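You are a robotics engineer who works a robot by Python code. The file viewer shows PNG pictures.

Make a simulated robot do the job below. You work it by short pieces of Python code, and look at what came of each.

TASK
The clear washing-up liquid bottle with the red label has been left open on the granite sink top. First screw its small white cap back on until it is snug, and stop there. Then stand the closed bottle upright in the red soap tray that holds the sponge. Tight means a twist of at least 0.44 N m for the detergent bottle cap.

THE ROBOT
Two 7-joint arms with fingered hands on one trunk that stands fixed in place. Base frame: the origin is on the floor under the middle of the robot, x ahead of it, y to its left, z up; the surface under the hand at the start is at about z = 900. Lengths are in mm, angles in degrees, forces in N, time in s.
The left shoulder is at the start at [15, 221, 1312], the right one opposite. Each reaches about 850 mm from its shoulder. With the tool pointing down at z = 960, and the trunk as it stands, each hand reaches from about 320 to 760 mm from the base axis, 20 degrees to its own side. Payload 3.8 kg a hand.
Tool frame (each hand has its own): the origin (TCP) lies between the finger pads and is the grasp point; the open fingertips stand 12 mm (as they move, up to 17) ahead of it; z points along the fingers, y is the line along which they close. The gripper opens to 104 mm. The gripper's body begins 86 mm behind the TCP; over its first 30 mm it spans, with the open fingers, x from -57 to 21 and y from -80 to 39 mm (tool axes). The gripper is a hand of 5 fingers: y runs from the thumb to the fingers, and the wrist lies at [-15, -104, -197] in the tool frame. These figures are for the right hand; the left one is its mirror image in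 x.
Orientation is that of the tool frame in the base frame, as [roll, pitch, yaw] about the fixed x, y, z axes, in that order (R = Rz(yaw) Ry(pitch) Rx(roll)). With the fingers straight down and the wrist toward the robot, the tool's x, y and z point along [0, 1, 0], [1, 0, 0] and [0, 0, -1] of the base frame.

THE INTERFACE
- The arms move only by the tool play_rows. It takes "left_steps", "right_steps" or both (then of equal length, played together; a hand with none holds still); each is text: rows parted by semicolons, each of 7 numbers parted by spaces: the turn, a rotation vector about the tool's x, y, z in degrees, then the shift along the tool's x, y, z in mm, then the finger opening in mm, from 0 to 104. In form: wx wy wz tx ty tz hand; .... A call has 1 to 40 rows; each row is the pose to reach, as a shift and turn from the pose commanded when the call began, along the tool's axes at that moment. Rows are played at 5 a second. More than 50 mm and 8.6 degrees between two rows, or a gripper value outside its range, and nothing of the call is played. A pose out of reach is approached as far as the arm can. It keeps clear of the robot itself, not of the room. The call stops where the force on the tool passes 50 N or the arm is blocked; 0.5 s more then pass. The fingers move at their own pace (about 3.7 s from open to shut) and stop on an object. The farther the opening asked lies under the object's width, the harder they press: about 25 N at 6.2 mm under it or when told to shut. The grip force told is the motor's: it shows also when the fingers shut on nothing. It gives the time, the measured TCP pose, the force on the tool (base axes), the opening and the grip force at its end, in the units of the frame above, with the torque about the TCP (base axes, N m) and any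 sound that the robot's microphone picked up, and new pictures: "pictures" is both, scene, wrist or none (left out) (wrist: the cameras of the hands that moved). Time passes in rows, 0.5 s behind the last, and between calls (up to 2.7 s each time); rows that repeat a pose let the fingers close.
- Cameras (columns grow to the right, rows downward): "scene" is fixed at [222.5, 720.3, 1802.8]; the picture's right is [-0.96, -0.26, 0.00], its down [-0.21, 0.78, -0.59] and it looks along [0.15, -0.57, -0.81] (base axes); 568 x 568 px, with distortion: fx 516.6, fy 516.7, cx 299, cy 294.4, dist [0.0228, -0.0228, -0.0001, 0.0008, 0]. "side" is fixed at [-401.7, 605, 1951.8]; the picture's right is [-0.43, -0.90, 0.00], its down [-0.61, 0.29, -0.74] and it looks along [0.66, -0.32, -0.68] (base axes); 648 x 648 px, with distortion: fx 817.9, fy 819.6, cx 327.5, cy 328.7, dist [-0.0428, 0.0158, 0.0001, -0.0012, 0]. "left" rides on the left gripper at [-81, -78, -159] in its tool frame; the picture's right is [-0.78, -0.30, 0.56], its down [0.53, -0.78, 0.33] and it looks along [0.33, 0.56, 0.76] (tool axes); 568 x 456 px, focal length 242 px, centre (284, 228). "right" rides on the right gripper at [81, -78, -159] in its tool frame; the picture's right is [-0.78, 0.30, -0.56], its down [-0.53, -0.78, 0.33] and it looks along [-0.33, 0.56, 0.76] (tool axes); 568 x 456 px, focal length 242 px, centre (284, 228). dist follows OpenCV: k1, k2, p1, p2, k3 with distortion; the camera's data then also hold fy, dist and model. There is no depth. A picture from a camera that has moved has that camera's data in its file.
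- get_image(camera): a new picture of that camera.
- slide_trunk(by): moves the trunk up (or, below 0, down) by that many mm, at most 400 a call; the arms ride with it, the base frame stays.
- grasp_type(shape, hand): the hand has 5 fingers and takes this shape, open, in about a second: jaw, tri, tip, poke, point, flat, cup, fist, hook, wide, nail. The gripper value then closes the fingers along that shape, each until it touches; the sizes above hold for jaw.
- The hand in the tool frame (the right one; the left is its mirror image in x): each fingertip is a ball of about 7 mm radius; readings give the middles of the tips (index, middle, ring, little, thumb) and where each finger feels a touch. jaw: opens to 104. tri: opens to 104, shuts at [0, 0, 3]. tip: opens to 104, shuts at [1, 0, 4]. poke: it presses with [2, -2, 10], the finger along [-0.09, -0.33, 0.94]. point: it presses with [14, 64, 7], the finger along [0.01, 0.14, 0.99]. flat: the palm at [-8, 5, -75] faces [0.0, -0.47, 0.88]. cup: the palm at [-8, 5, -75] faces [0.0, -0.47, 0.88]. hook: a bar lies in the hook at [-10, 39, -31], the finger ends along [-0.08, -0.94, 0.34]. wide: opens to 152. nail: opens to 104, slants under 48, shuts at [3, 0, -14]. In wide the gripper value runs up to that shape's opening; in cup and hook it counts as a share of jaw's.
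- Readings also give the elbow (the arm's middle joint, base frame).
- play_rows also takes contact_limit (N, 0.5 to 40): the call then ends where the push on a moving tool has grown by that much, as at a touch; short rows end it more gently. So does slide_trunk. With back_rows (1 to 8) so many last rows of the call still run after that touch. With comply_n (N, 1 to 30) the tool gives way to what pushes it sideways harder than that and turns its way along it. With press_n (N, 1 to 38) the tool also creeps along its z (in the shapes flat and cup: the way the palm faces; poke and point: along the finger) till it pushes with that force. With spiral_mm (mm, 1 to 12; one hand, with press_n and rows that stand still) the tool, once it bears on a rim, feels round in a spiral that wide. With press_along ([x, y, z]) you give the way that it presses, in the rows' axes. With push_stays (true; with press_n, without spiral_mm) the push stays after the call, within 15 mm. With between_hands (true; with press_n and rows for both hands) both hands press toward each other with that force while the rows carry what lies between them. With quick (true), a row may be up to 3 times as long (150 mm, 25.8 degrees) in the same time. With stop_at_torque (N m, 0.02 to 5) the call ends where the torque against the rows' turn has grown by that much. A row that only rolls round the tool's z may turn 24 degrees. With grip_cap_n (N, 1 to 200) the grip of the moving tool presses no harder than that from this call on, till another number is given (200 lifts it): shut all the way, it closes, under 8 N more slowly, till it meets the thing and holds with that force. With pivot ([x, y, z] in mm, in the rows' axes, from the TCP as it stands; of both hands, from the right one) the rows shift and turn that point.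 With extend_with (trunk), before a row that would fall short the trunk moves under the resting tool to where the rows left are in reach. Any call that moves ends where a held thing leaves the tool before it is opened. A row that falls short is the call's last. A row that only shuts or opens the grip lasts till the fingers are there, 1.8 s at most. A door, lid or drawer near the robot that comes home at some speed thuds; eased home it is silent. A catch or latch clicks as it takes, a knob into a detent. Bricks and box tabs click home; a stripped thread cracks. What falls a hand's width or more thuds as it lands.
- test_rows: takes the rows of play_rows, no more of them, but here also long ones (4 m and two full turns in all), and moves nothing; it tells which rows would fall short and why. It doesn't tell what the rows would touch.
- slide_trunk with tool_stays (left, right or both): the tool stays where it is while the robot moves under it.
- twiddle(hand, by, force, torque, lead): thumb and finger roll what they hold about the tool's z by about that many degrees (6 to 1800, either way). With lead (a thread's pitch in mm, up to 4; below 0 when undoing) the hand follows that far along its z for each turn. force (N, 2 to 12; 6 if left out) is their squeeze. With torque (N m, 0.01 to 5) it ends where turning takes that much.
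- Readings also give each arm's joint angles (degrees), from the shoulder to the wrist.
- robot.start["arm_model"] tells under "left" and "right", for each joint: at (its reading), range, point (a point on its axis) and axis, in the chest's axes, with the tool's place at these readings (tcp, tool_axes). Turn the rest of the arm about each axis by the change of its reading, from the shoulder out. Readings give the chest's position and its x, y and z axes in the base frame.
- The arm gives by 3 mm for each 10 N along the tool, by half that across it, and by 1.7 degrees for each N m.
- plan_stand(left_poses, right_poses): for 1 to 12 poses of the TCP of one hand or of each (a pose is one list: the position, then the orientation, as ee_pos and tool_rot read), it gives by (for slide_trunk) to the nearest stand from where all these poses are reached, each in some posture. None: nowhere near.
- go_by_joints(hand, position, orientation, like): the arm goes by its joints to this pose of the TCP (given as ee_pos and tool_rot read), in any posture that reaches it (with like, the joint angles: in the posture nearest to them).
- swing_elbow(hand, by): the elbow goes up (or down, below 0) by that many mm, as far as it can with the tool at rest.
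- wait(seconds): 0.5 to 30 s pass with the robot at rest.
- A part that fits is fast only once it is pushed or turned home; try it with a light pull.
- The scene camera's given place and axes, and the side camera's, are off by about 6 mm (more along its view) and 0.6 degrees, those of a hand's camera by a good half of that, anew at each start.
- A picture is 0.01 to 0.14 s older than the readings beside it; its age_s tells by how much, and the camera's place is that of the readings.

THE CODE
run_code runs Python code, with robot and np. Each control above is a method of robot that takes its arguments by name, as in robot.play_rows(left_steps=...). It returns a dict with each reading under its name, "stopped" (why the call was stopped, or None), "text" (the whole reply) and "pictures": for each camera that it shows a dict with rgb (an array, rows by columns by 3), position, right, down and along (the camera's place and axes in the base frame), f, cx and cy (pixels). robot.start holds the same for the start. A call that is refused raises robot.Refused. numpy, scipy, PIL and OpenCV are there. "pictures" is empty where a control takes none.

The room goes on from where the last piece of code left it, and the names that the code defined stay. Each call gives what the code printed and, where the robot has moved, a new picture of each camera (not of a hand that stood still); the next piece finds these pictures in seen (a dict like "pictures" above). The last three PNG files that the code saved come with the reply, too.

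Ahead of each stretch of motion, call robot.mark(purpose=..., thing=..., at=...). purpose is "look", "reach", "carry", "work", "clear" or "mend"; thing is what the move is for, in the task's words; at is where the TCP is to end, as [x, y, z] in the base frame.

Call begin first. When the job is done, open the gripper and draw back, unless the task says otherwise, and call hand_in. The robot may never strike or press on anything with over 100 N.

Request:
begin()

```text
The code runs in /workdir/runs/start0.
time: 0.0
left_ee_pos: [401.0, 237.3, 1237.2]
left_tool_rot: [179.9, 0.0, 90.1]
left_force: [0.1, 0.2, -0.3]
left_wrist_torque: [-0.01, -0.02, 0.03]
left_gripper_width: 103.6
left_grip_force: 0.1
left_shape: jaw
left_fingertips: [[-5.7, 57.9, 2.8], [11.0, 58.6, 4.2], [28.3, 60.6, 0.0], [43.8, 56.8, -18.6], [0.4, -58.6, 1.8]]
left_joint angles: [-12.3, 111.2, 33.0, 132.0, 87.5, -67.0, 56.9]
left_elbow: [61.6, 488.9, 1425.0]
right_ee_pos: [590.7, -50.8, 1296.0]
right_tool_rot: [-179.9, 0.1, 90.1]
right_force: [0.0, 0.2, -0.1]
right_wrist_torque: [0.0, -0.01, 0.01]
right_gripper_width: 103.6
right_grip_force: 0.1
right_shape: jaw
right_fingertips: [[6.5, 57.3, 3.3], [-11.3, 59.0, 3.9], [-28.3, 59.2, 0.5], [-42.6, 56.5, -19.2], [0.2, -59.0, 2.1]]
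right_joint angles: [97.4, 20.2, -68.2, 75.0, -120.0, 91.6, -131.2]
right_elbow: [295.1, -296.5, 1356.8]
trunk travel left (down, up): [-383.0, 74.0]
chest position: [-25.3, -0.1, 1313.0]
chest axes: [[0.9999, 0.0004, -0.0158], [-0.0004, 1.0, -0.0001], [0.0158, 0.0001, 0.9999]]
at 0 s; pictures: scene, right, left, side
```

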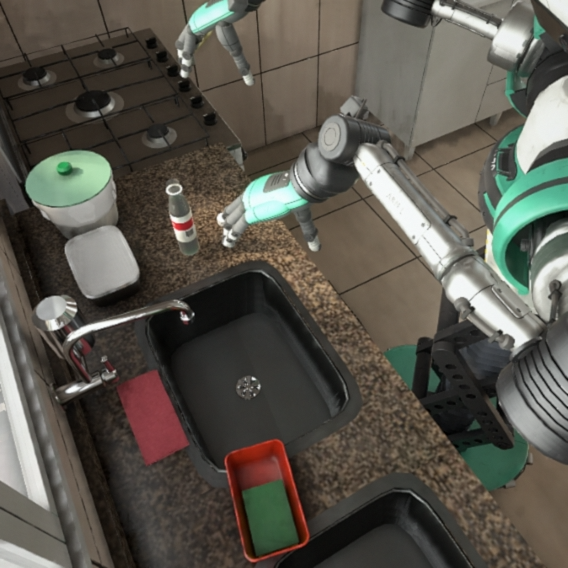

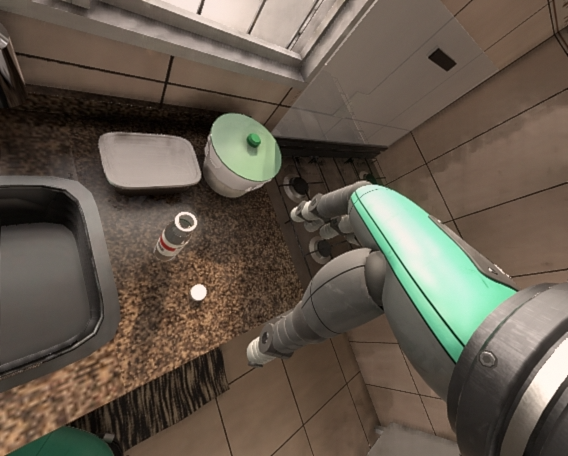

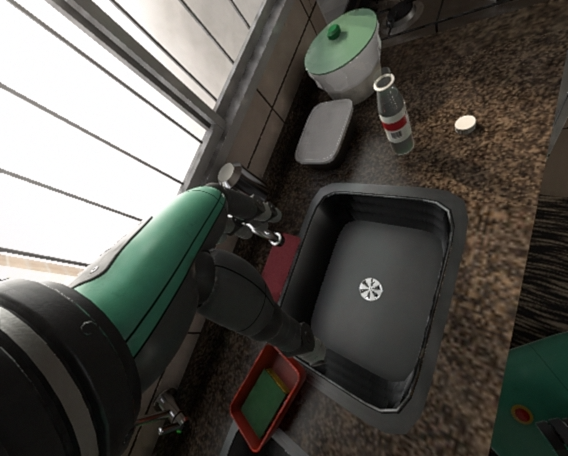

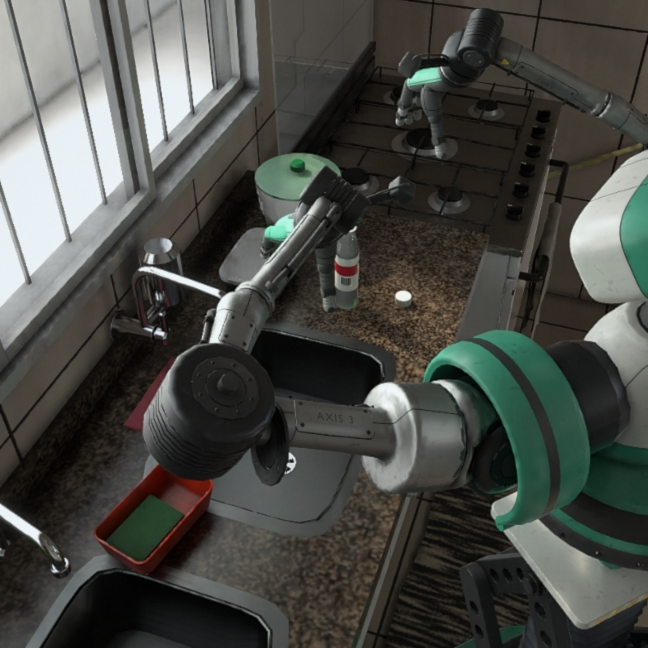

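```python
import cv2, json
from PIL import Image
S=robot.start
print(S.keys())
print(S['arm_model'])
for k,p in S['pictures'].items():
    print(k,{a:b for a,b in p.items() if a!='rgb'})
def crop(p,box,s,name):
    im=Image.fromarray(p['rgb']).crop(box); im=im.resize((im.width*s,im.height*s),Image.BICUBIC); im.save(name)
P0=S['pictures']
crop(P0['right'],(130,190,250,320),7,'a.png')
crop(P0['left'],(360,55,500,175),7,'b.png')
crop(P0['side'],(310,200,440,330),7,'c.png')
```

```text
dict_keys(['stopped', 'text', 'time', 'left_ee_pos', 'left_tool_rot', 'left_force', 'left_wrist_torque', 'left_gripper_width', 'left_grip_force', 'left_shape', 'left_fingertips', 'left_joint angles', 'left_elbow', 'right_ee_pos', 'right_tool_rot', 'right_force', 'right_wrist_torque', 'right_gripper_width', 'right_grip_force', 'right_shape', 'right_fingertips', 'right_joint angles', 'right_elbow', 'trunk travel left (down, up)', 'chest position', 'chest axes', 'pictures', 'arm_model'])
{'left': {'at': [-12.26, 111.22, 33.04, 131.97, 87.45, -66.99, 56.92], 'range': [[-66.0, 170.0], [-23.0, 147.0], [-147.0, 147.0], [2.0, 144.0], [-164.0, 164.0], [-115.0, 115.0], [-172.0, 172.0]], 'point': [[39.7, 152.0, 0.3], [39.7, 221.0, 0.3], [46.5, 302.7, 31.3], [89.6, 487.4, 113.0], [176.6, 423.1, 127.2], [318.8, 251.4, 127.2], [352.6, 251.4, 83.9]], 'axis': [[0.0, -1.0, -0.0001], [0.9772, 0.0, -0.2122], [-0.0768, -0.9322, -0.3538], [0.3671, 0.3035, -0.8793], [-0.6378, 0.7702, -0.0004], [-0.6601, -0.547, -0.5149], [-0.6146, -0.0009, 0.7889]], 'slides': [False, False, False, False, False, False, False], 'tcp': [426.4, 236.5, -68.3], 'tool_axes': [[-0.0016, 1.0, -0.0002], [0.9999, 0.0016, 0.0161], [0.0161, -0.0001, -0.9999]]}, 'right': {'at': [97.37, 20.23, -68.21, 75.0, -120.01, 91.6, -131.24], 'range': [[-66.0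, 170.0], [-23.0, 147.0], [-147.0, 147.0], [2.0, 144.0], [-164.0, 164.0], [-115.0, 115.0], [-172.0, 172.0]], 'point': [[39.7, -152.2, 0.2], [39.7, -221.2, 0.2], [121.3, -251.5, 10.8], [319.5, -296.4, 47.6], [396.7, -234.1, 92.6], [508.8, -66.3, 187.8], [542.5, -66.3, 144.4]], 'axis': [[0.0, -1.0, -0.0001], [0.1285, 0.0001, -0.9917], [0.9305, -0.3459, 0.1205], [-0.2466, -0.3483, 0.9043], [0.5025, 0.752, 0.4267], [-0.5942, 0.6588, -0.4614], [0.6138, 0.0008, -0.7895]], 'slides': [False, False, False, False, False, False, False], 'tcp': [616.2, -51.2, -7.8], 'tool_axes': [[-0.0008, 1.0, 0.0003], [0.9999, 0.0008, 0.0151], [0.0151, 0.0003, -0.9999]]}}
scene {'position': array([ 222.5,  720.3, 1802.8]), 'right': array([-0.9648, -0.2629,  0.    ]), 'down': array([-0.213 ,  0.7815, -0.5864]), 'along': array([ 0.1542, -0.5658, -0.81  ]), 'f': 516.6, 'cx': 299.0, 'cy': 294.4, 'fy': 516.7, 'dist': array([ 0.0228, -0.0228, -0.0001,  0.0008,  0.    ]), 'model': 'radial', 'age_s': 0.063}
right {'position': array([ 513.2,   31.1, 1454.2]), 'right': array([ 0.2966, -0.7769,  0.5554]), 'down': array([-0.7767, -0.5346, -0.333 ]), 'along': array([ 0.5557, -0.3325, -0.762 ]), 'f': 242.0, 'cx': 284.0, 'cy': 228.0, 'age_s': 0.046}
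left {'position': array([ 321.8,  153.5, 1395.1]), 'right': array([-0.2955, -0.7764, -0.5567]), 'down': array([-0.7773,  0.5341, -0.3324]), 'along': array([ 0.5554,  0.3345, -0.7613]), 'f': 242.0, 'cx': 284.0, 'cy': 228.0, 'age_s': 0.037}
side {'position': array([-401.7,  605. , 1951.8]), 'right': array([-0.4319, -0.9019,  0.    ]), 'down': array([-0.6113,  0.2927, -0.7353]), 'along': array([ 0.6632, -0.3176, -0.6777]), 'f': 817.9, 'cx': 327.5, 'cy': 328.7, 'fy': 819.6, 'dist': array([-0.0428,  0.0158,  0.0001, -0.0012,  0.    ]), 'model': 'radial', 'age_s': 0.048}
at 0 s; pictures: a.png, b.png, c.png
```

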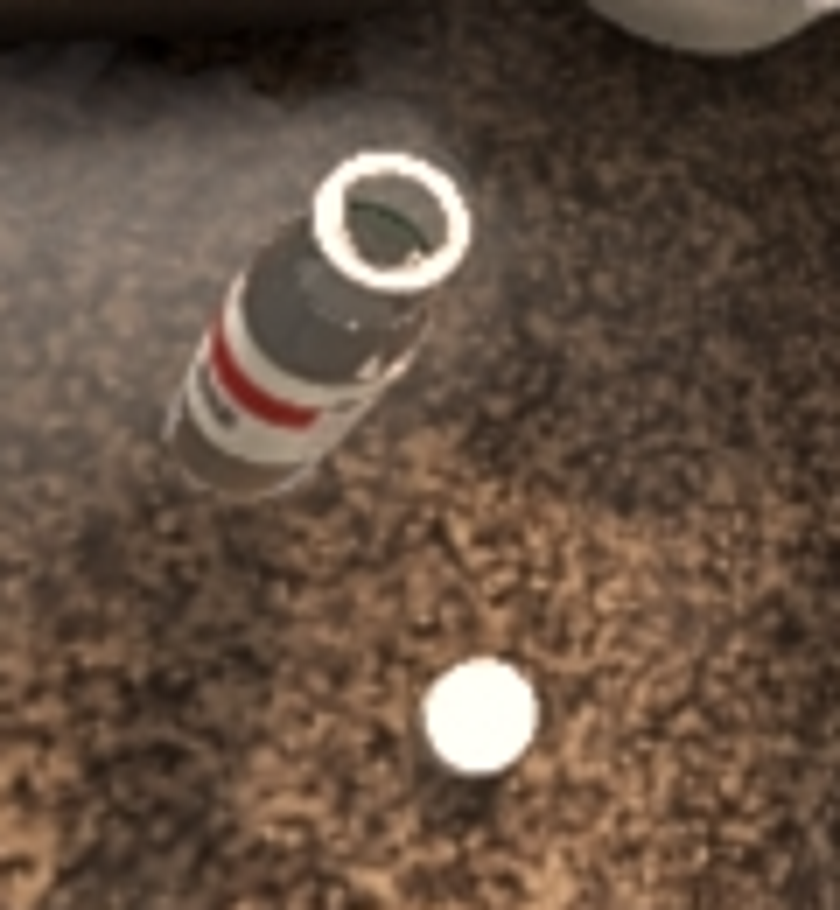

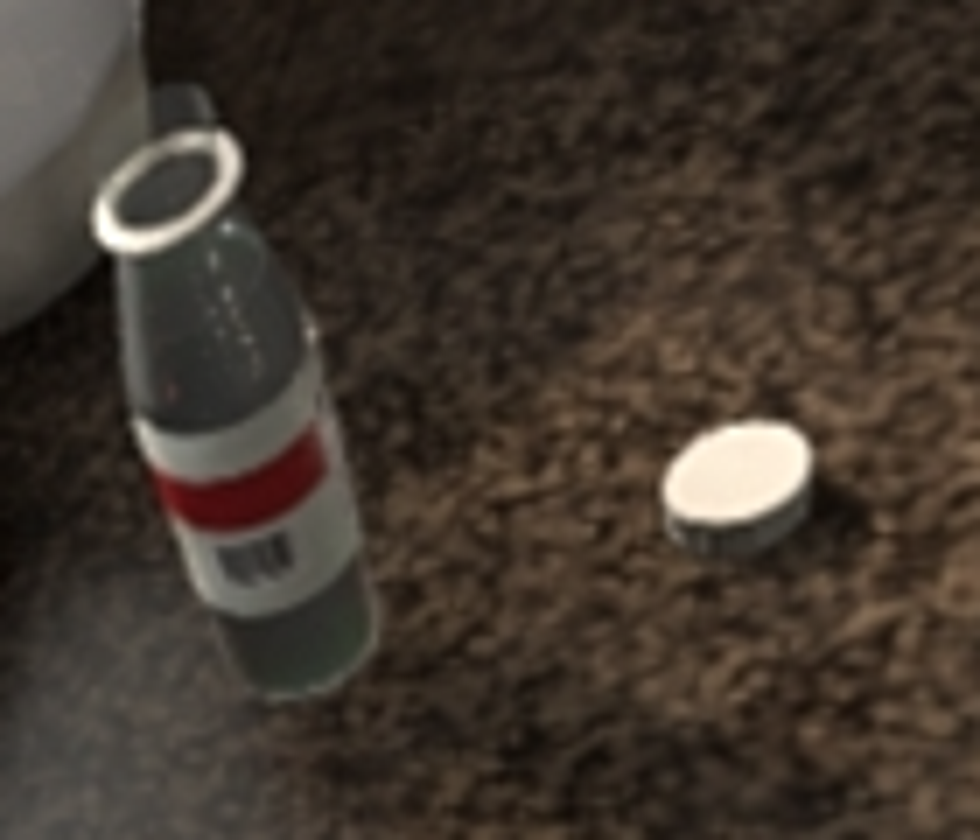

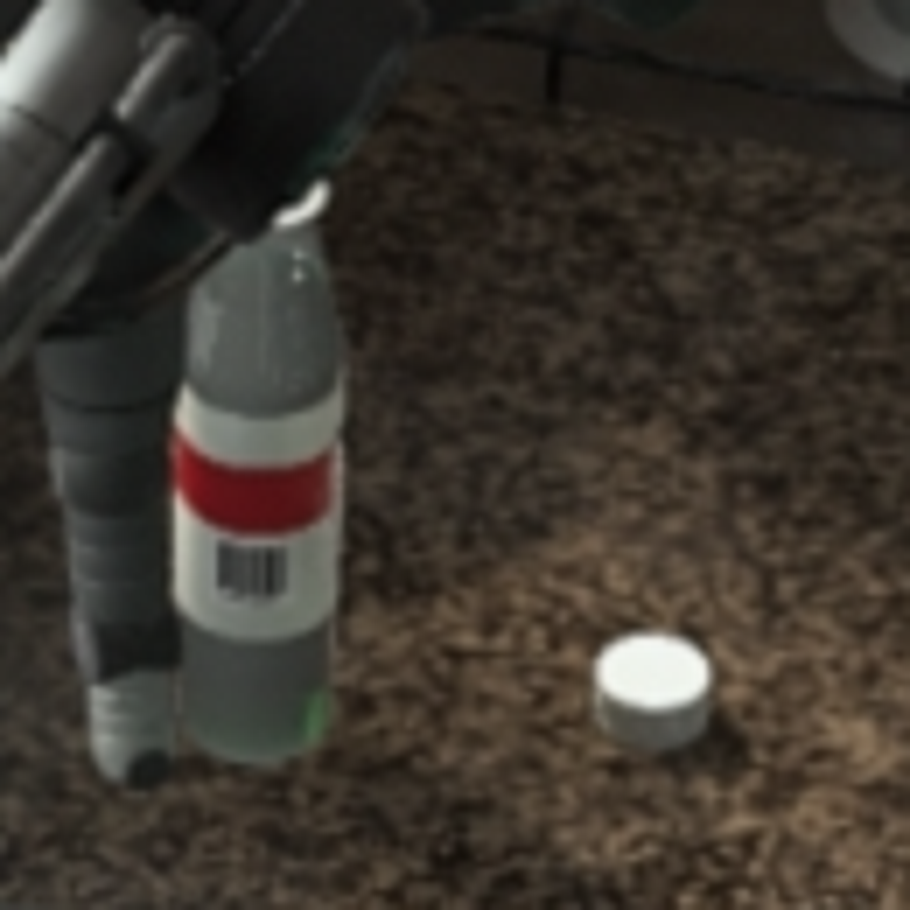

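```python
from scipy.spatial.transform import Rotation as Rot
from scipy.optimize import least_squares
np.set_printoptions(precision=2,suppress=True,linewidth=160)
def Kd(p):
    K=np.array([[p['f'],0,p['cx']],[0,p.get('fy',p['f']),p['cy']],[0,0,1.]])
    return K,np.array(p.get('dist',np.zeros(5)),float)
def Rc(p): return np.array([p['right'],p['down'],p['along']],float)
def ray(p,uv):
    K,d=Kd(p)
    n=cv2.undistortPoints(np.array([[uv]],float),K,d)[0,0]
    v=Rc(p).T@np.array([n[0],n[1],1]); return np.array(p['position'],float),v/np.linalg.norm(v)
def proj(p,X):
    K,d=Kd(p); X=np.atleast_2d(X).astype(float)
    c=(X-p['position'])@Rc(p).T
    return cv2.projectPoints(c,np.zeros(3),np.zeros(3),K,d)[0][:,0]
def onz(p,uv,z):
    o,v=ray(p,uv); return o+v*(z-o[2])/v[2]
def tri(obs):
    A=np.zeros((3,3));b=np.zeros(3);rs=[]
    for p,uv in obs:
        o,v=ray(p,uv);M=np.eye(3)-np.outer(v,v);A+=M;b+=M@o;rs.append((o,M))
    X=np.linalg.solve(A,b); return X,[round(float(np.linalg.norm(M@(X-o))),1) for o,M in rs]
print('mouth',tri([(P0['right'],(130+392/7,190+222/7)),(P0['left'],(360+168/7,55+191/7))]))
print('mouth',tri([(P0['right'],(130+392/7,190+222/7)),(P0['left'],(360+168/7,55+191/7)),(P0['scene'],(174.5,189))]))
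print('cap',tri([(P0['right'],(130+481/7,190+716/7)),(P0['left'],(360+738/7,55+472/7))]))
print('cap',tri([(P0['right'],(130+481/7,190+716/7)),(P0['left'],(360+738/7,55+472/7)),(P0['side'],(310+653/7,200+672/7))]))
crop(P0['scene'],(200,425,330,568),7,'a.png')
crop(P0['left'],(215,335,325,456),8,'b.png')
crop(P0['side'],(85,455,225,585),7,'c.png')
```

```text
mouth (array([ 690.58,   28.61, 1072.08]), [1.1, 1.1])
mouth (array([ 678.64,   29.7 , 1082.47]), [7.0, 2.0, 7.1])
cap (array([641.9 , -74.76, 903.65]), [0.3, 0.3])
cap (array([644.49, -71.7 , 901.46]), [3.8, 4.4, 8.2])
at 0 s; pictures: a.png, b.png, c.png
```

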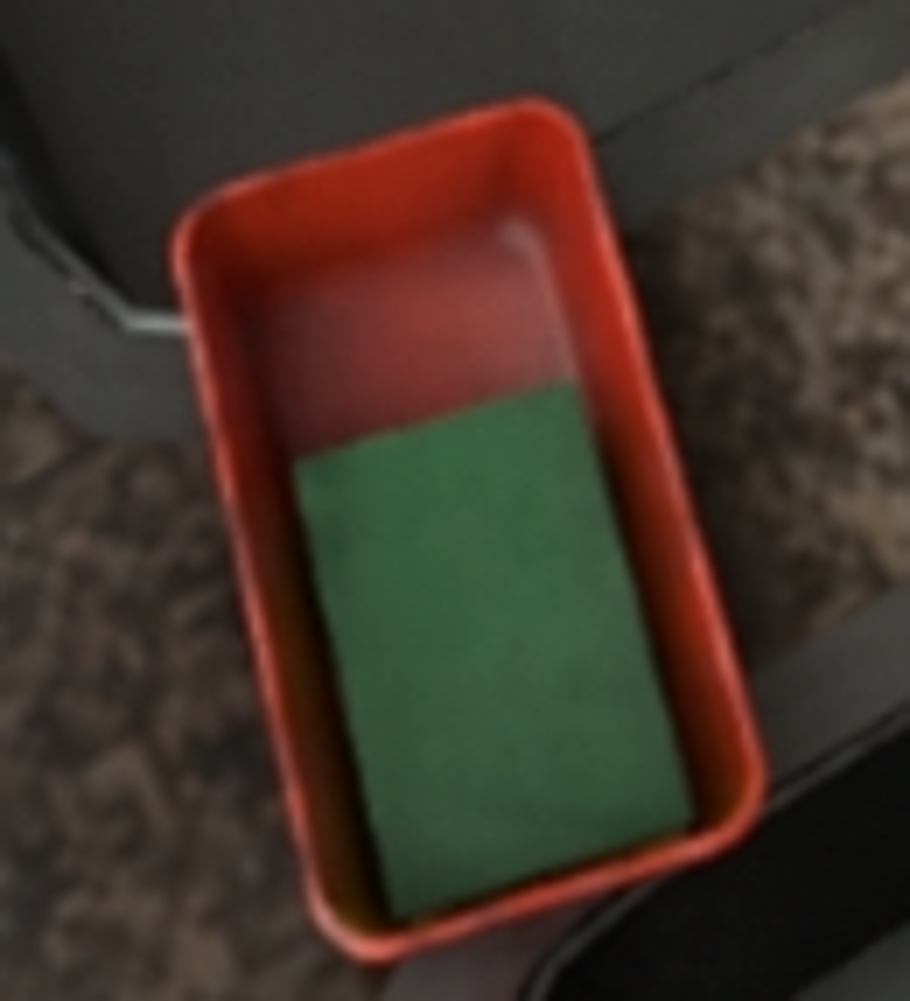

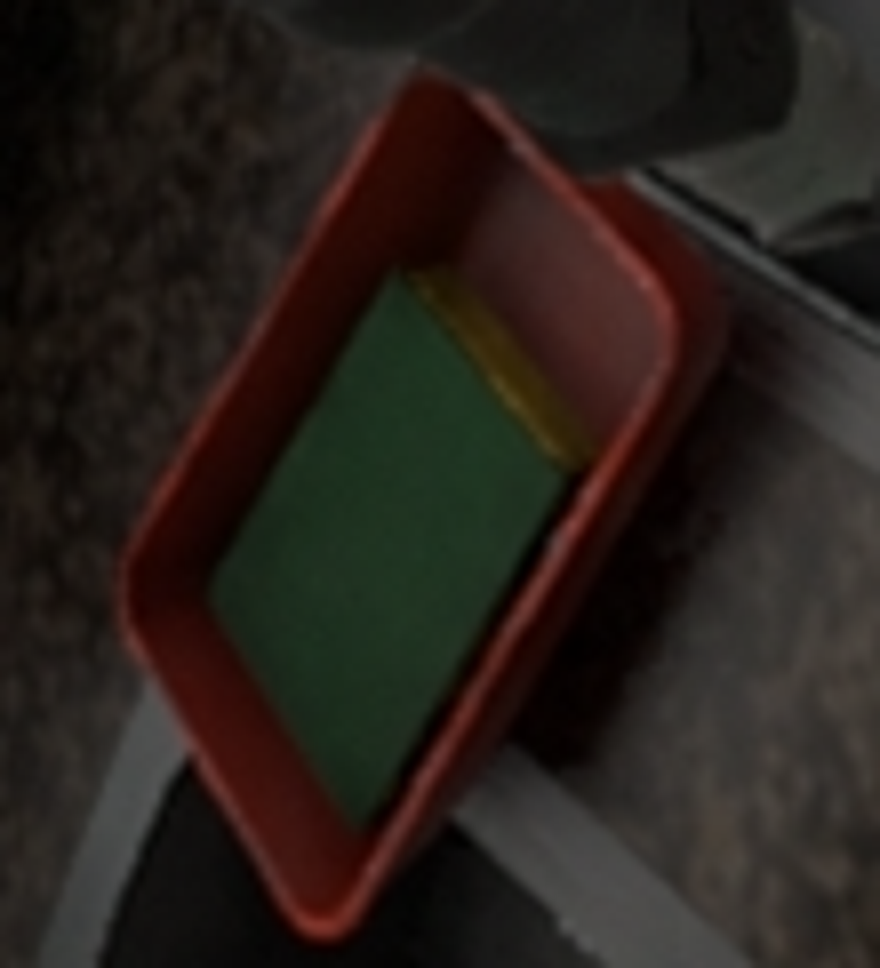

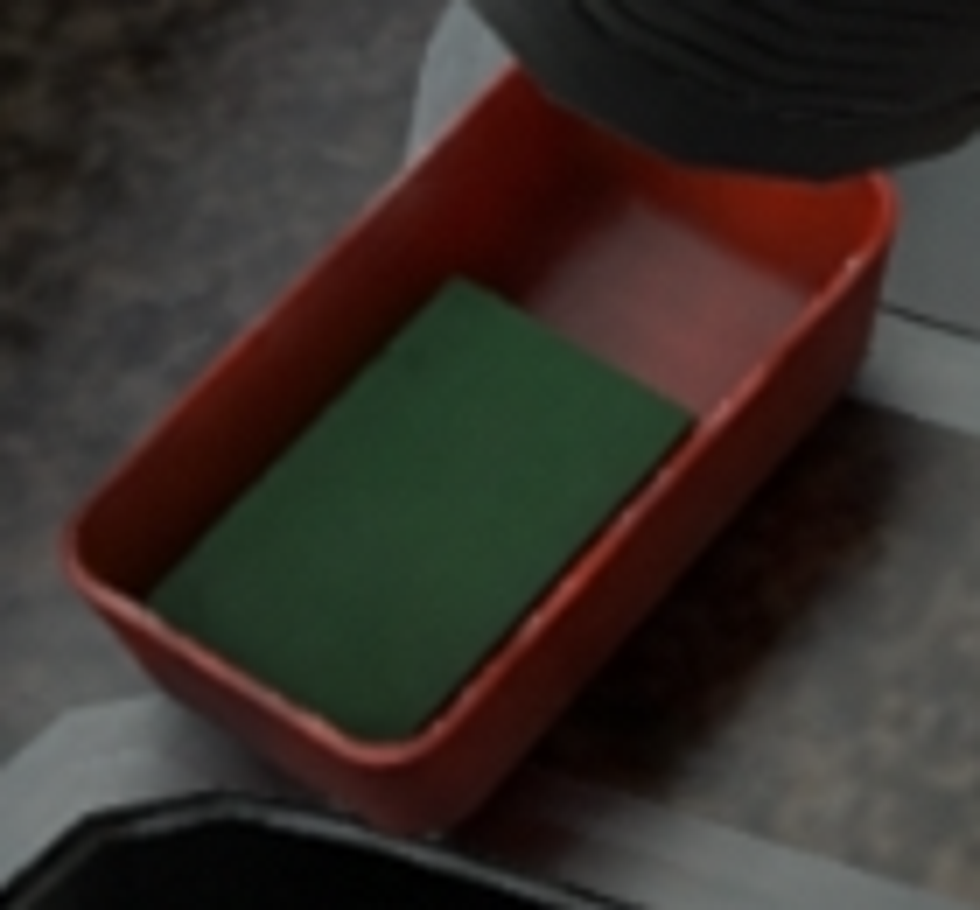

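```python
def cropg(p,box,s,name,g=1.0,pts=None):
    a=p['rgb'].astype(float)/255; a=(a**g*255).astype(np.uint8)
    im=Image.fromarray(a).crop(box); im=im.resize((int(im.width*s),int(im.height*s)),Image.BICUBIC)
    a=np.array(im)
    if pts is not None:
        for u,v in pts:
            cv2.circle(a,(int(round((u-box[0])*s)),int(round((v-box[1])*s))),2,(0,255,255),-1)
    Image.fromarray(a).save(name)
cropg(P0['scene'],(0,0,568,568),2,'a.png',0.7)
cropg(P0['left'],(0,0,568,456),2,'b.png',0.7)
cropg(P0['right'],(0,0,568,456),2,'c.png',0.7)
```

```text
at 0 s; pictures: a.png, b.png, c.png
```

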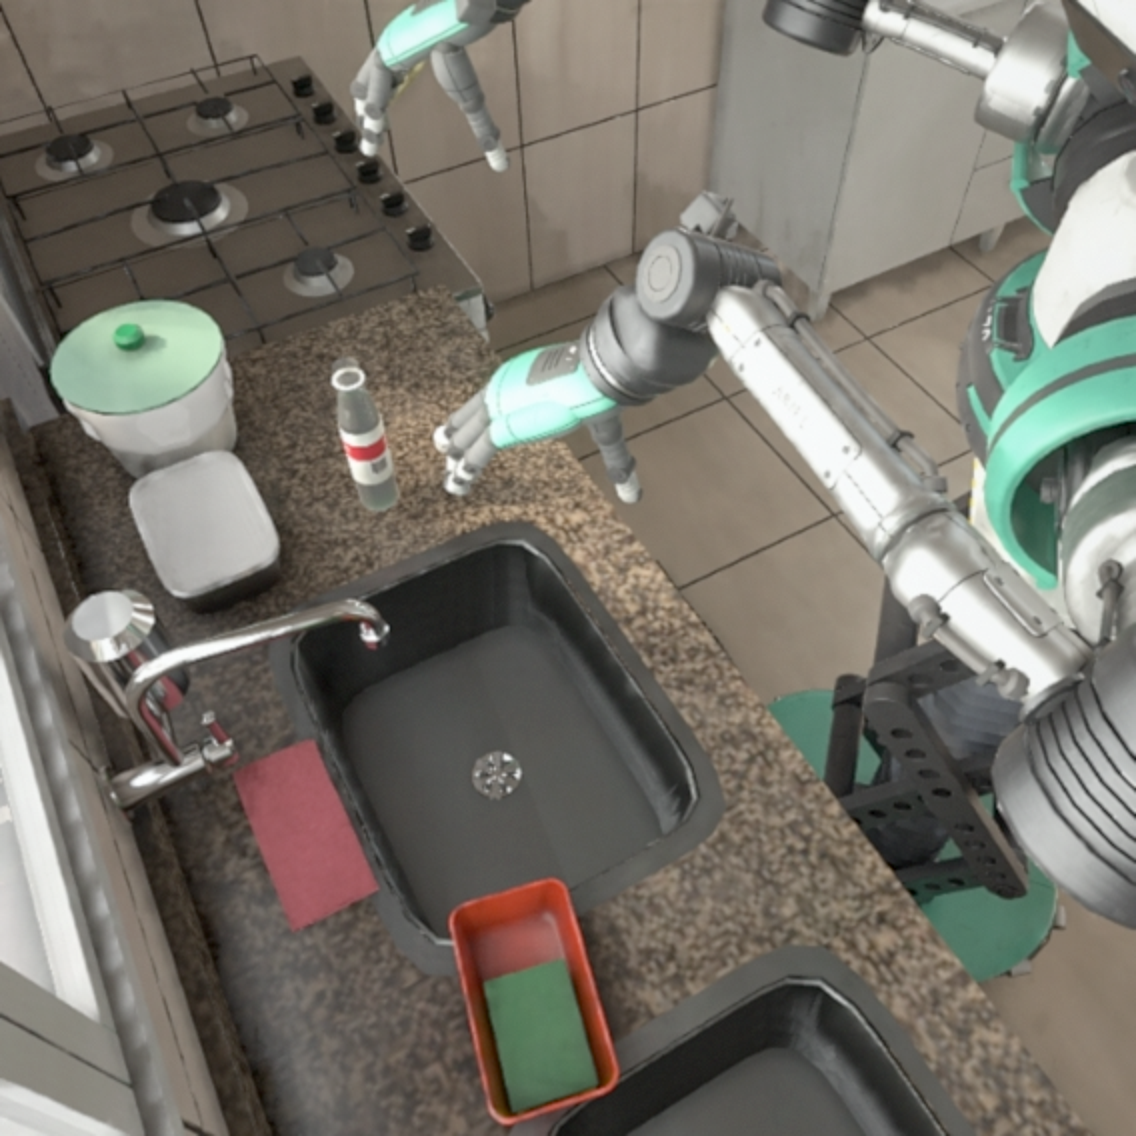

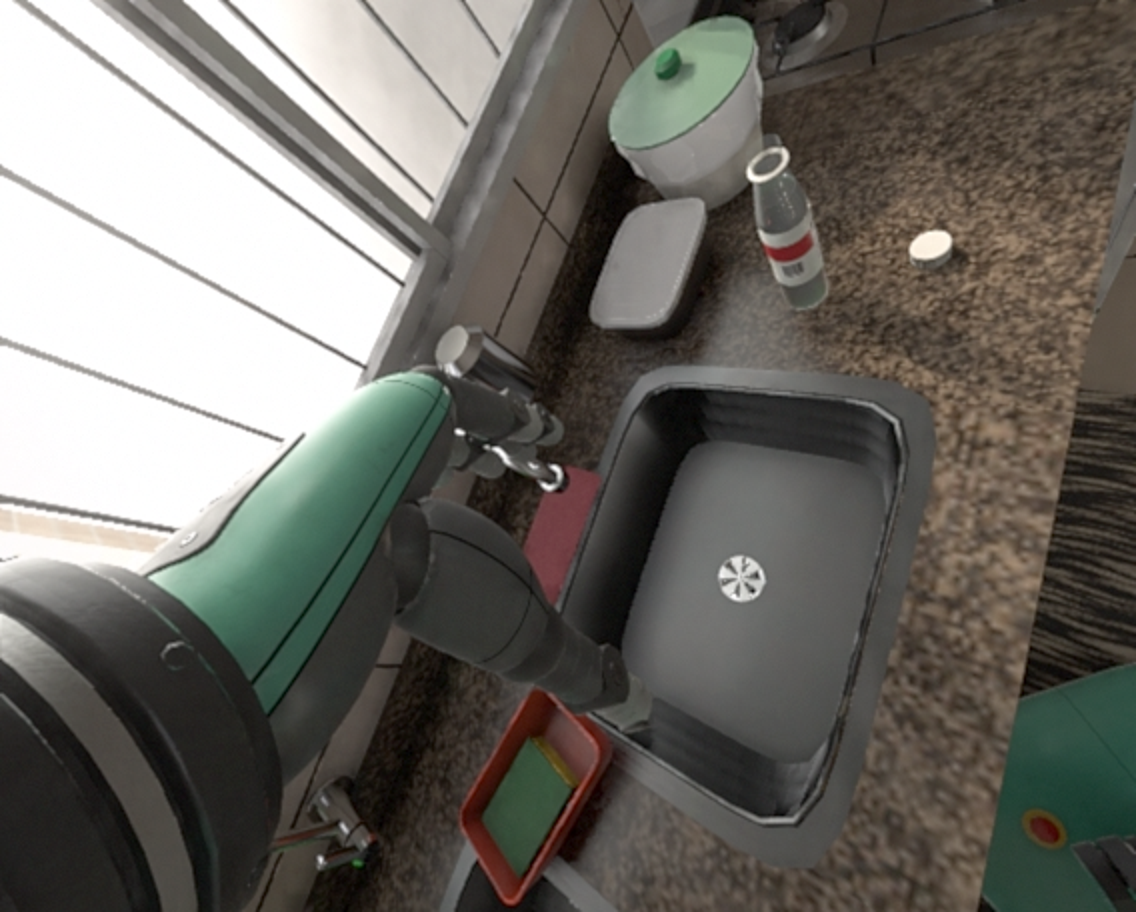

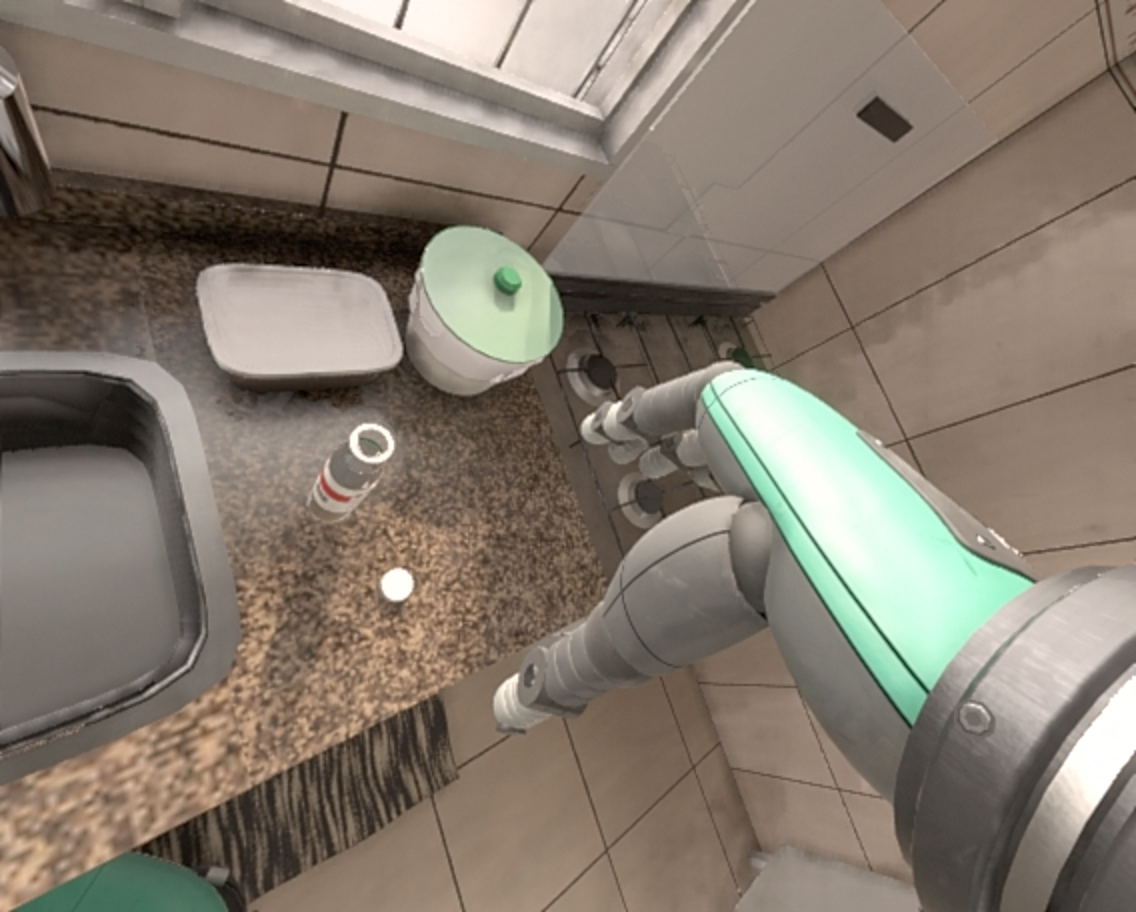

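```python
def Rt(rpy): return Rot.from_euler('xyz',rpy,degrees=True).as_matrix()
def tips(r,h): return np.array(r[h+'_ee_pos'])+np.array(r[h+'_fingertips'])@Rt(r[h+'_tool_rot']).T
T=np.vstack([tips(S,'left'),tips(S,'right')])
cropg(P0['side'],(0,0,648,648),2,'a.png',0.7,proj(P0['side'],T))
cropg(P0['scene'],(140,0,360,280),4,'b.png',0.7,proj(P0['scene'],T))
cropg(P0['side'],(240,60,500,330),4,'c.png',0.7,proj(P0['side'],T))
```

```text
at 0 s; pictures: a.png, b.png, c.png
```

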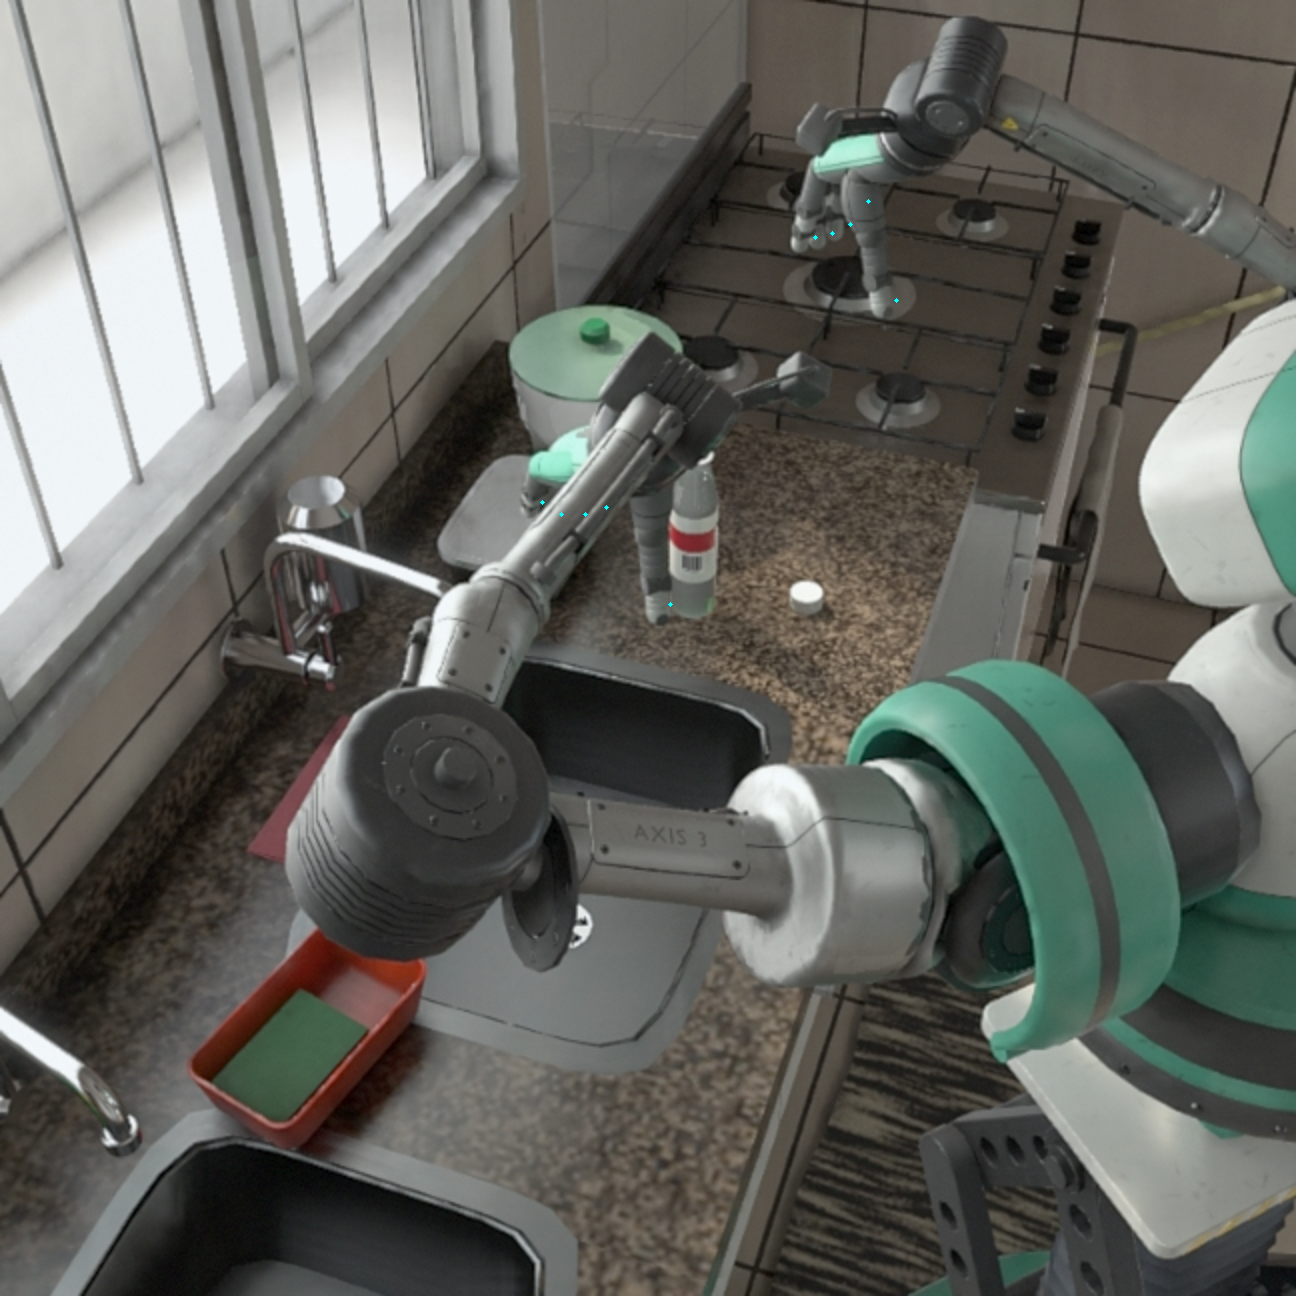

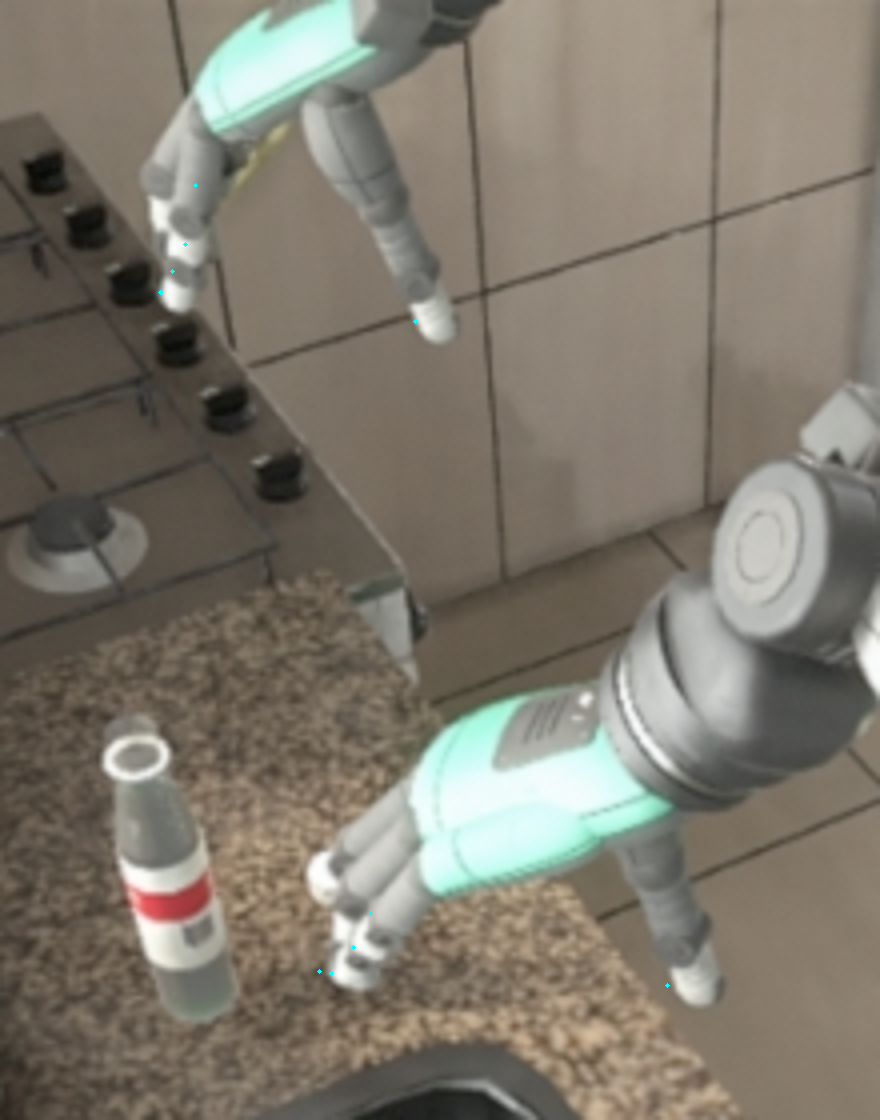

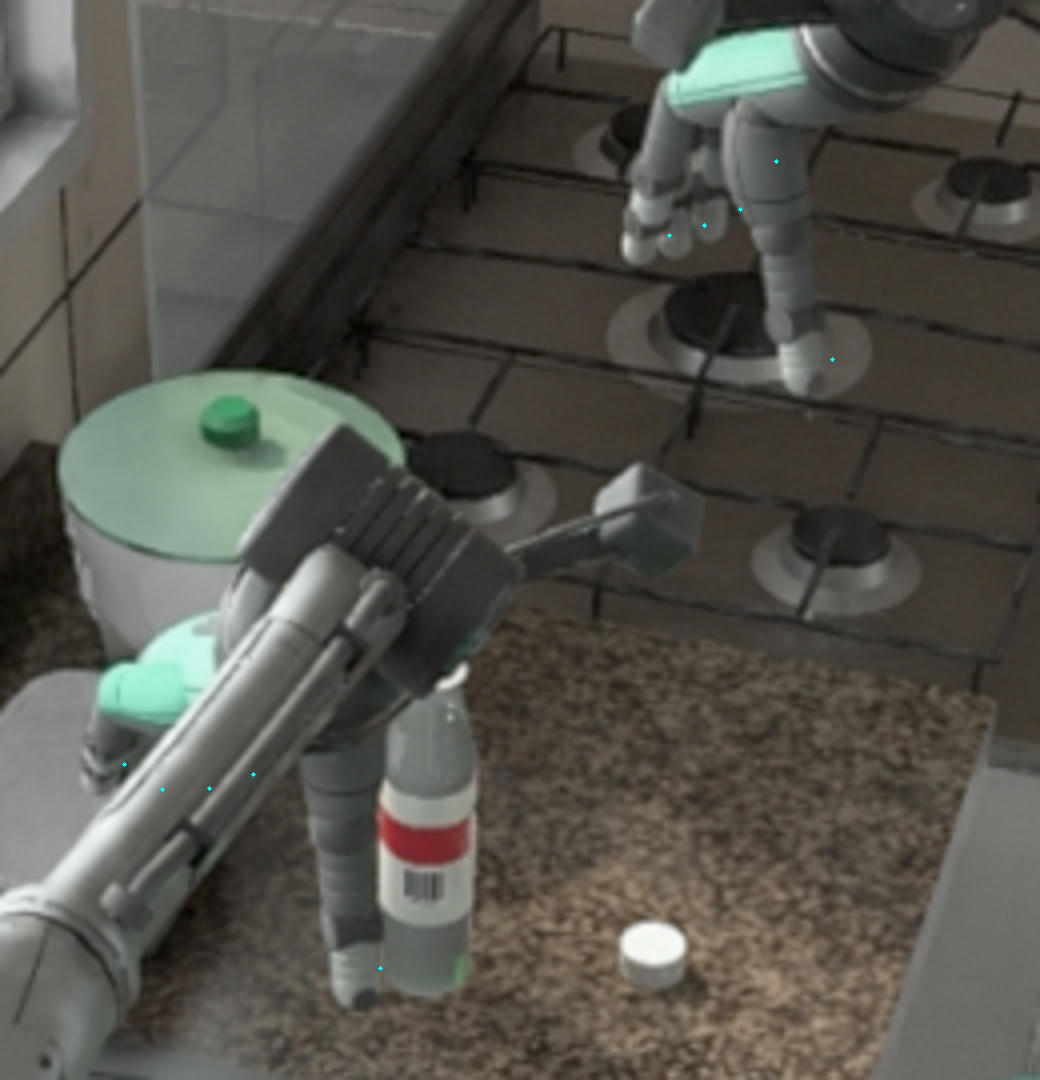

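```python
# observations: name -> list of (camera key, picture, uv)
OBS={}
def ob(n,c,uv,p=None): OBS.setdefault(n,[]).append((c,P0[c] if p is None else p,np.array(uv,float)))
def cc(o,s,uv): return (o[0]+uv[0]/s,o[1]+uv[1]/s)
h2=lambda u,v:(u/2,v/2)
ob('ring','right',cc((130,190),7,(392,222)));ob('ring','left',cc((360,55),7,(168,191)));ob('ring','scene',cc((140,0),4,(137,758)))
ob('cap','right',cc((130,190),7,(481,716)));ob('cap','left',cc((360,55),7,(738,472)));ob('cap','side',cc((310,200),7,(653,672)))
ob('sp1','scene',cc((200,425),7,(293,461)));ob('sp1','left',cc((215,335),8,(398,268)));ob('sp1','side',cc((85,455),7,(455,275)))
ob('sp2','scene',cc((200,425),7,(576,378)));ob('sp2','left',cc((215,335),8,(568,473)));ob('sp2','side',cc((85,455),7,(698,418)))
ob('sp3','scene',cc((200,425),7,(694,822)));ob('sp3','left',cc((215,335),8,(360,835)))
ob('sp4','scene',cc((200,425),7,(393,918)));ob('sp4','left',cc((215,335),8,(207,598)));ob('sp4','side',cc((85,455),7,(143,603)))
ob('knob','scene',h2(128,333));ob('knob','left',h2(666,61));ob('knob','right',h2(509,278));ob('knob','side',cc((240,60),4,(230,414)))
ob('drain','scene',h2(497,775));ob('drain','left',h2(742,578))
ob('b1','scene',cc((140,0),4,(70,522)));ob('b1','side',cc((240,60),4,(841,535)));ob('b1','right',h2(648,497))
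ob('b2','side',cc((240,60),4,(462,465)));ob('b2','right',h2(599,371))
ob('b3','scene',h2(186,201));ob('b3','side',cc((240,60),4,(738,314)))
ob('b4','scene',h2(215,108));ob('b4','side',cc((240,60),4,(988,180)))
ob('cup','scene',h2(103,616));ob('cup','left',h2(453,344));ob('cup','side',h2(317,493))
ob('cl1','scene',h2(233,774));ob('cl1','left',h2(565,465))
ob('cl2','scene',h2(294,930));ob('cl2','side',h2(249,851))
ob('tile1','left',h2(545,214));ob('tile1','right',h2(332,165));ob('tile1','side',h2(393,408))
ob('tile2','right',h2(558,209));ob('tile2','side',cc((240,60),4,(68,293)));ob('tile2','left',h2(619,37))
KN={}
ob('Lth','scene',cc((140,0),4,(698,983)));ob('Lth','side',cc((240,60),4,(355,984)));KN['Lth']=T[4]
ob('Rth','scene',cc((140,0),4,(438,323)));ob('Rth','side',cc((240,60),4,(804,373)));KN['Rth']=T[9]
ob('Rin','scene',cc((140,0),4,(178,294)));ob('Rin','side',cc((240,60),4,(639,247)));KN['Rin']=T[5]
CAMS=['scene','side','left','right']
def adj(p,d):
    q=dict(p);R=Rc(p); R=Rot.from_matrix(R).as_matrix()
    q['position']=np.array(p['position'])+R.T@d[:3]
    R2=Rot.from_rotvec(np.radians(d[3:])).as_matrix()@R
    q['right'],q['down'],q['along']=R2; return q
def BA():
    names=list(OBS)
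    X0=[KN[n] if n in KN else tri([(p,uv) for c,p,uv in OBS[n]])[0] for n in names]
    def f(x):
        D={c:x[6*i:6*i+6] for i,c in enumerate(CAMS)};X=x[24:].reshape(-1,3);r=[]
        for n,Xi in zip(names,X):
            for c,p,uv in OBS[n]: r+=list((proj(adj(p,D[c]),Xi)[0]-uv)/0.5)
        for n,Xi in zip(names,X):
            if n in KN: r+=list((Xi-KN[n])/1.5)
        for c in CAMS:
            k=1 if c in('scene','side') else 0.55
            r+=list(D[c]/(np.array([4,4,6,.4,.4,.4])*k))
        return np.array(r)
    s=least_squares(f,np.r_[np.zeros(24),np.ravel(X0)],loss='soft_l1',f_scale=2)
    D={c:s.x[6*i:6*i+6] for i,c in enumerate(CAMS)};X=dict(zip(names,s.x[24:].reshape(-1,3)))
    for c in CAMS: print(c,D[c])
    for n in names: print(n,X[n],[round(float(np.linalg.norm(proj(adj(p,D[c]),X[n])[0]-uv)),1) for c,p,uv in OBS[n]])
    return D,X
D,X=BA()
```

```text
scene [-5.49  2.36  4.42 -0.21  0.36 -0.17]
side [ 2.42 -1.24  0.12 -0.2  -0.32 -0.33]
left [-1.25  0.15 -3.33 -0.06  0.11  0.09]
right [-1.47  0.96  0.39  0.11  0.09  0.03]
ring [ 684.19   30.04 1080.37] [0.2, 0.1, 0.3]
cap [636.85 -71.09 914.77] [0.2, 0.0, 0.2]
sp1 [386.48 517.65 929.82] [0.2, 0.1, 0.2]
sp2 [329.25 481.97 928.34] [0.5, 0.5, 0.2]
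sp3 [276.41 566.6  929.54] [0.0, 0.0]
sp4 [333.73 601.58 931.3 ] [0.6, 0.3, 0.5]
knob [ 951.92    9.66 1063.67] [0.3, 0.3, 0.4, 0.2]
drain [474.07 268.75 766.76] [0.2, 0.2]
b1 [ 964.35 -393.    867.12] [0.4, 0.3, 0.6]
b2 [1119.93 -216.66  877.59] [0.3, 0.4]
b3 [1213.42 -471.42  871.43] [0.2, 0.2]
b4 [1300.16 -729.03  869.11] [0.2, 0.2]
cup [ 749.75  365.39 1103.8 ] [0.1, 0.6, 0.3]
cl1 [690.1  387.42 887.08] [0.7, 1.7]
cl2 [564.54 512.52 900.63] [0.1, 0.1]
tile1 [ 977.03  226.46 1011.33] [0.4, 0.5, 0.7]
tile2 [1205.84   -0.26 1006.31] [0.4, 0.6, 0.3]
Lth [ 341.58  237.32 1235.79] [0.3, 0.1]
Rth [ 531.6   -50.94 1293.52] [0.2, 0.2]
Rin [ 649.1   -44.13 1292.67] [0.3, 0.2]
at 0 s; pictures: none, as the robot has not moved
```

```python
def A(c,P=None): return adj((P or P0)[c],D[c])
def circ(c,r,n=60):
    t=np.linspace(0,2*np.pi,n); return np.array(c)+r*np.c_[np.cos(t),np.sin(t),0*t]
def over(p,box,s,curves,g=0.7,pts=None):
    a=p['rgb'].astype(float)/255; a=(a**g*255).astype(np.uint8)
    im=Image.fromarray(a).crop(box); a=np.array(im.resize((int(im.width*s),int(im.height*s)),Image.BICUBIC))
    for cv in curves:
        uv=(proj(p,cv)-box[:2])*s
        for u,v in uv: cv2.circle(a,(int(round(u)),int(round(v))),1,(0,255,255),-1)
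    if pts is not None:
        for u,v in (proj(p,pts)-box[:2])*s: cv2.circle(a,(int(round(u)),int(round(v))),3,(255,0,255),-1)
    return a
def save(a,n): Image.fromarray(a).save(n)
B=X['ring'][:2];C=X['cap'][:2]
cur=[circ([*B,900],22),circ([*B,945],23),circ([*B,1020],23),circ([*B,1080],17),circ([*B,1095],13),circ([*C,915],16),circ([*C,900],16)]
save(over(A('scene'),(150,165,220,265),10,cur),'a.png')
save(over(A('left'),(360,55,490,165),9,cur),'b.png')
save(over(A('side'),(320,215,430,320),9,cur),'c.png')
```

```text
at 0 s; pictures: a.png, b.png, c.png
```

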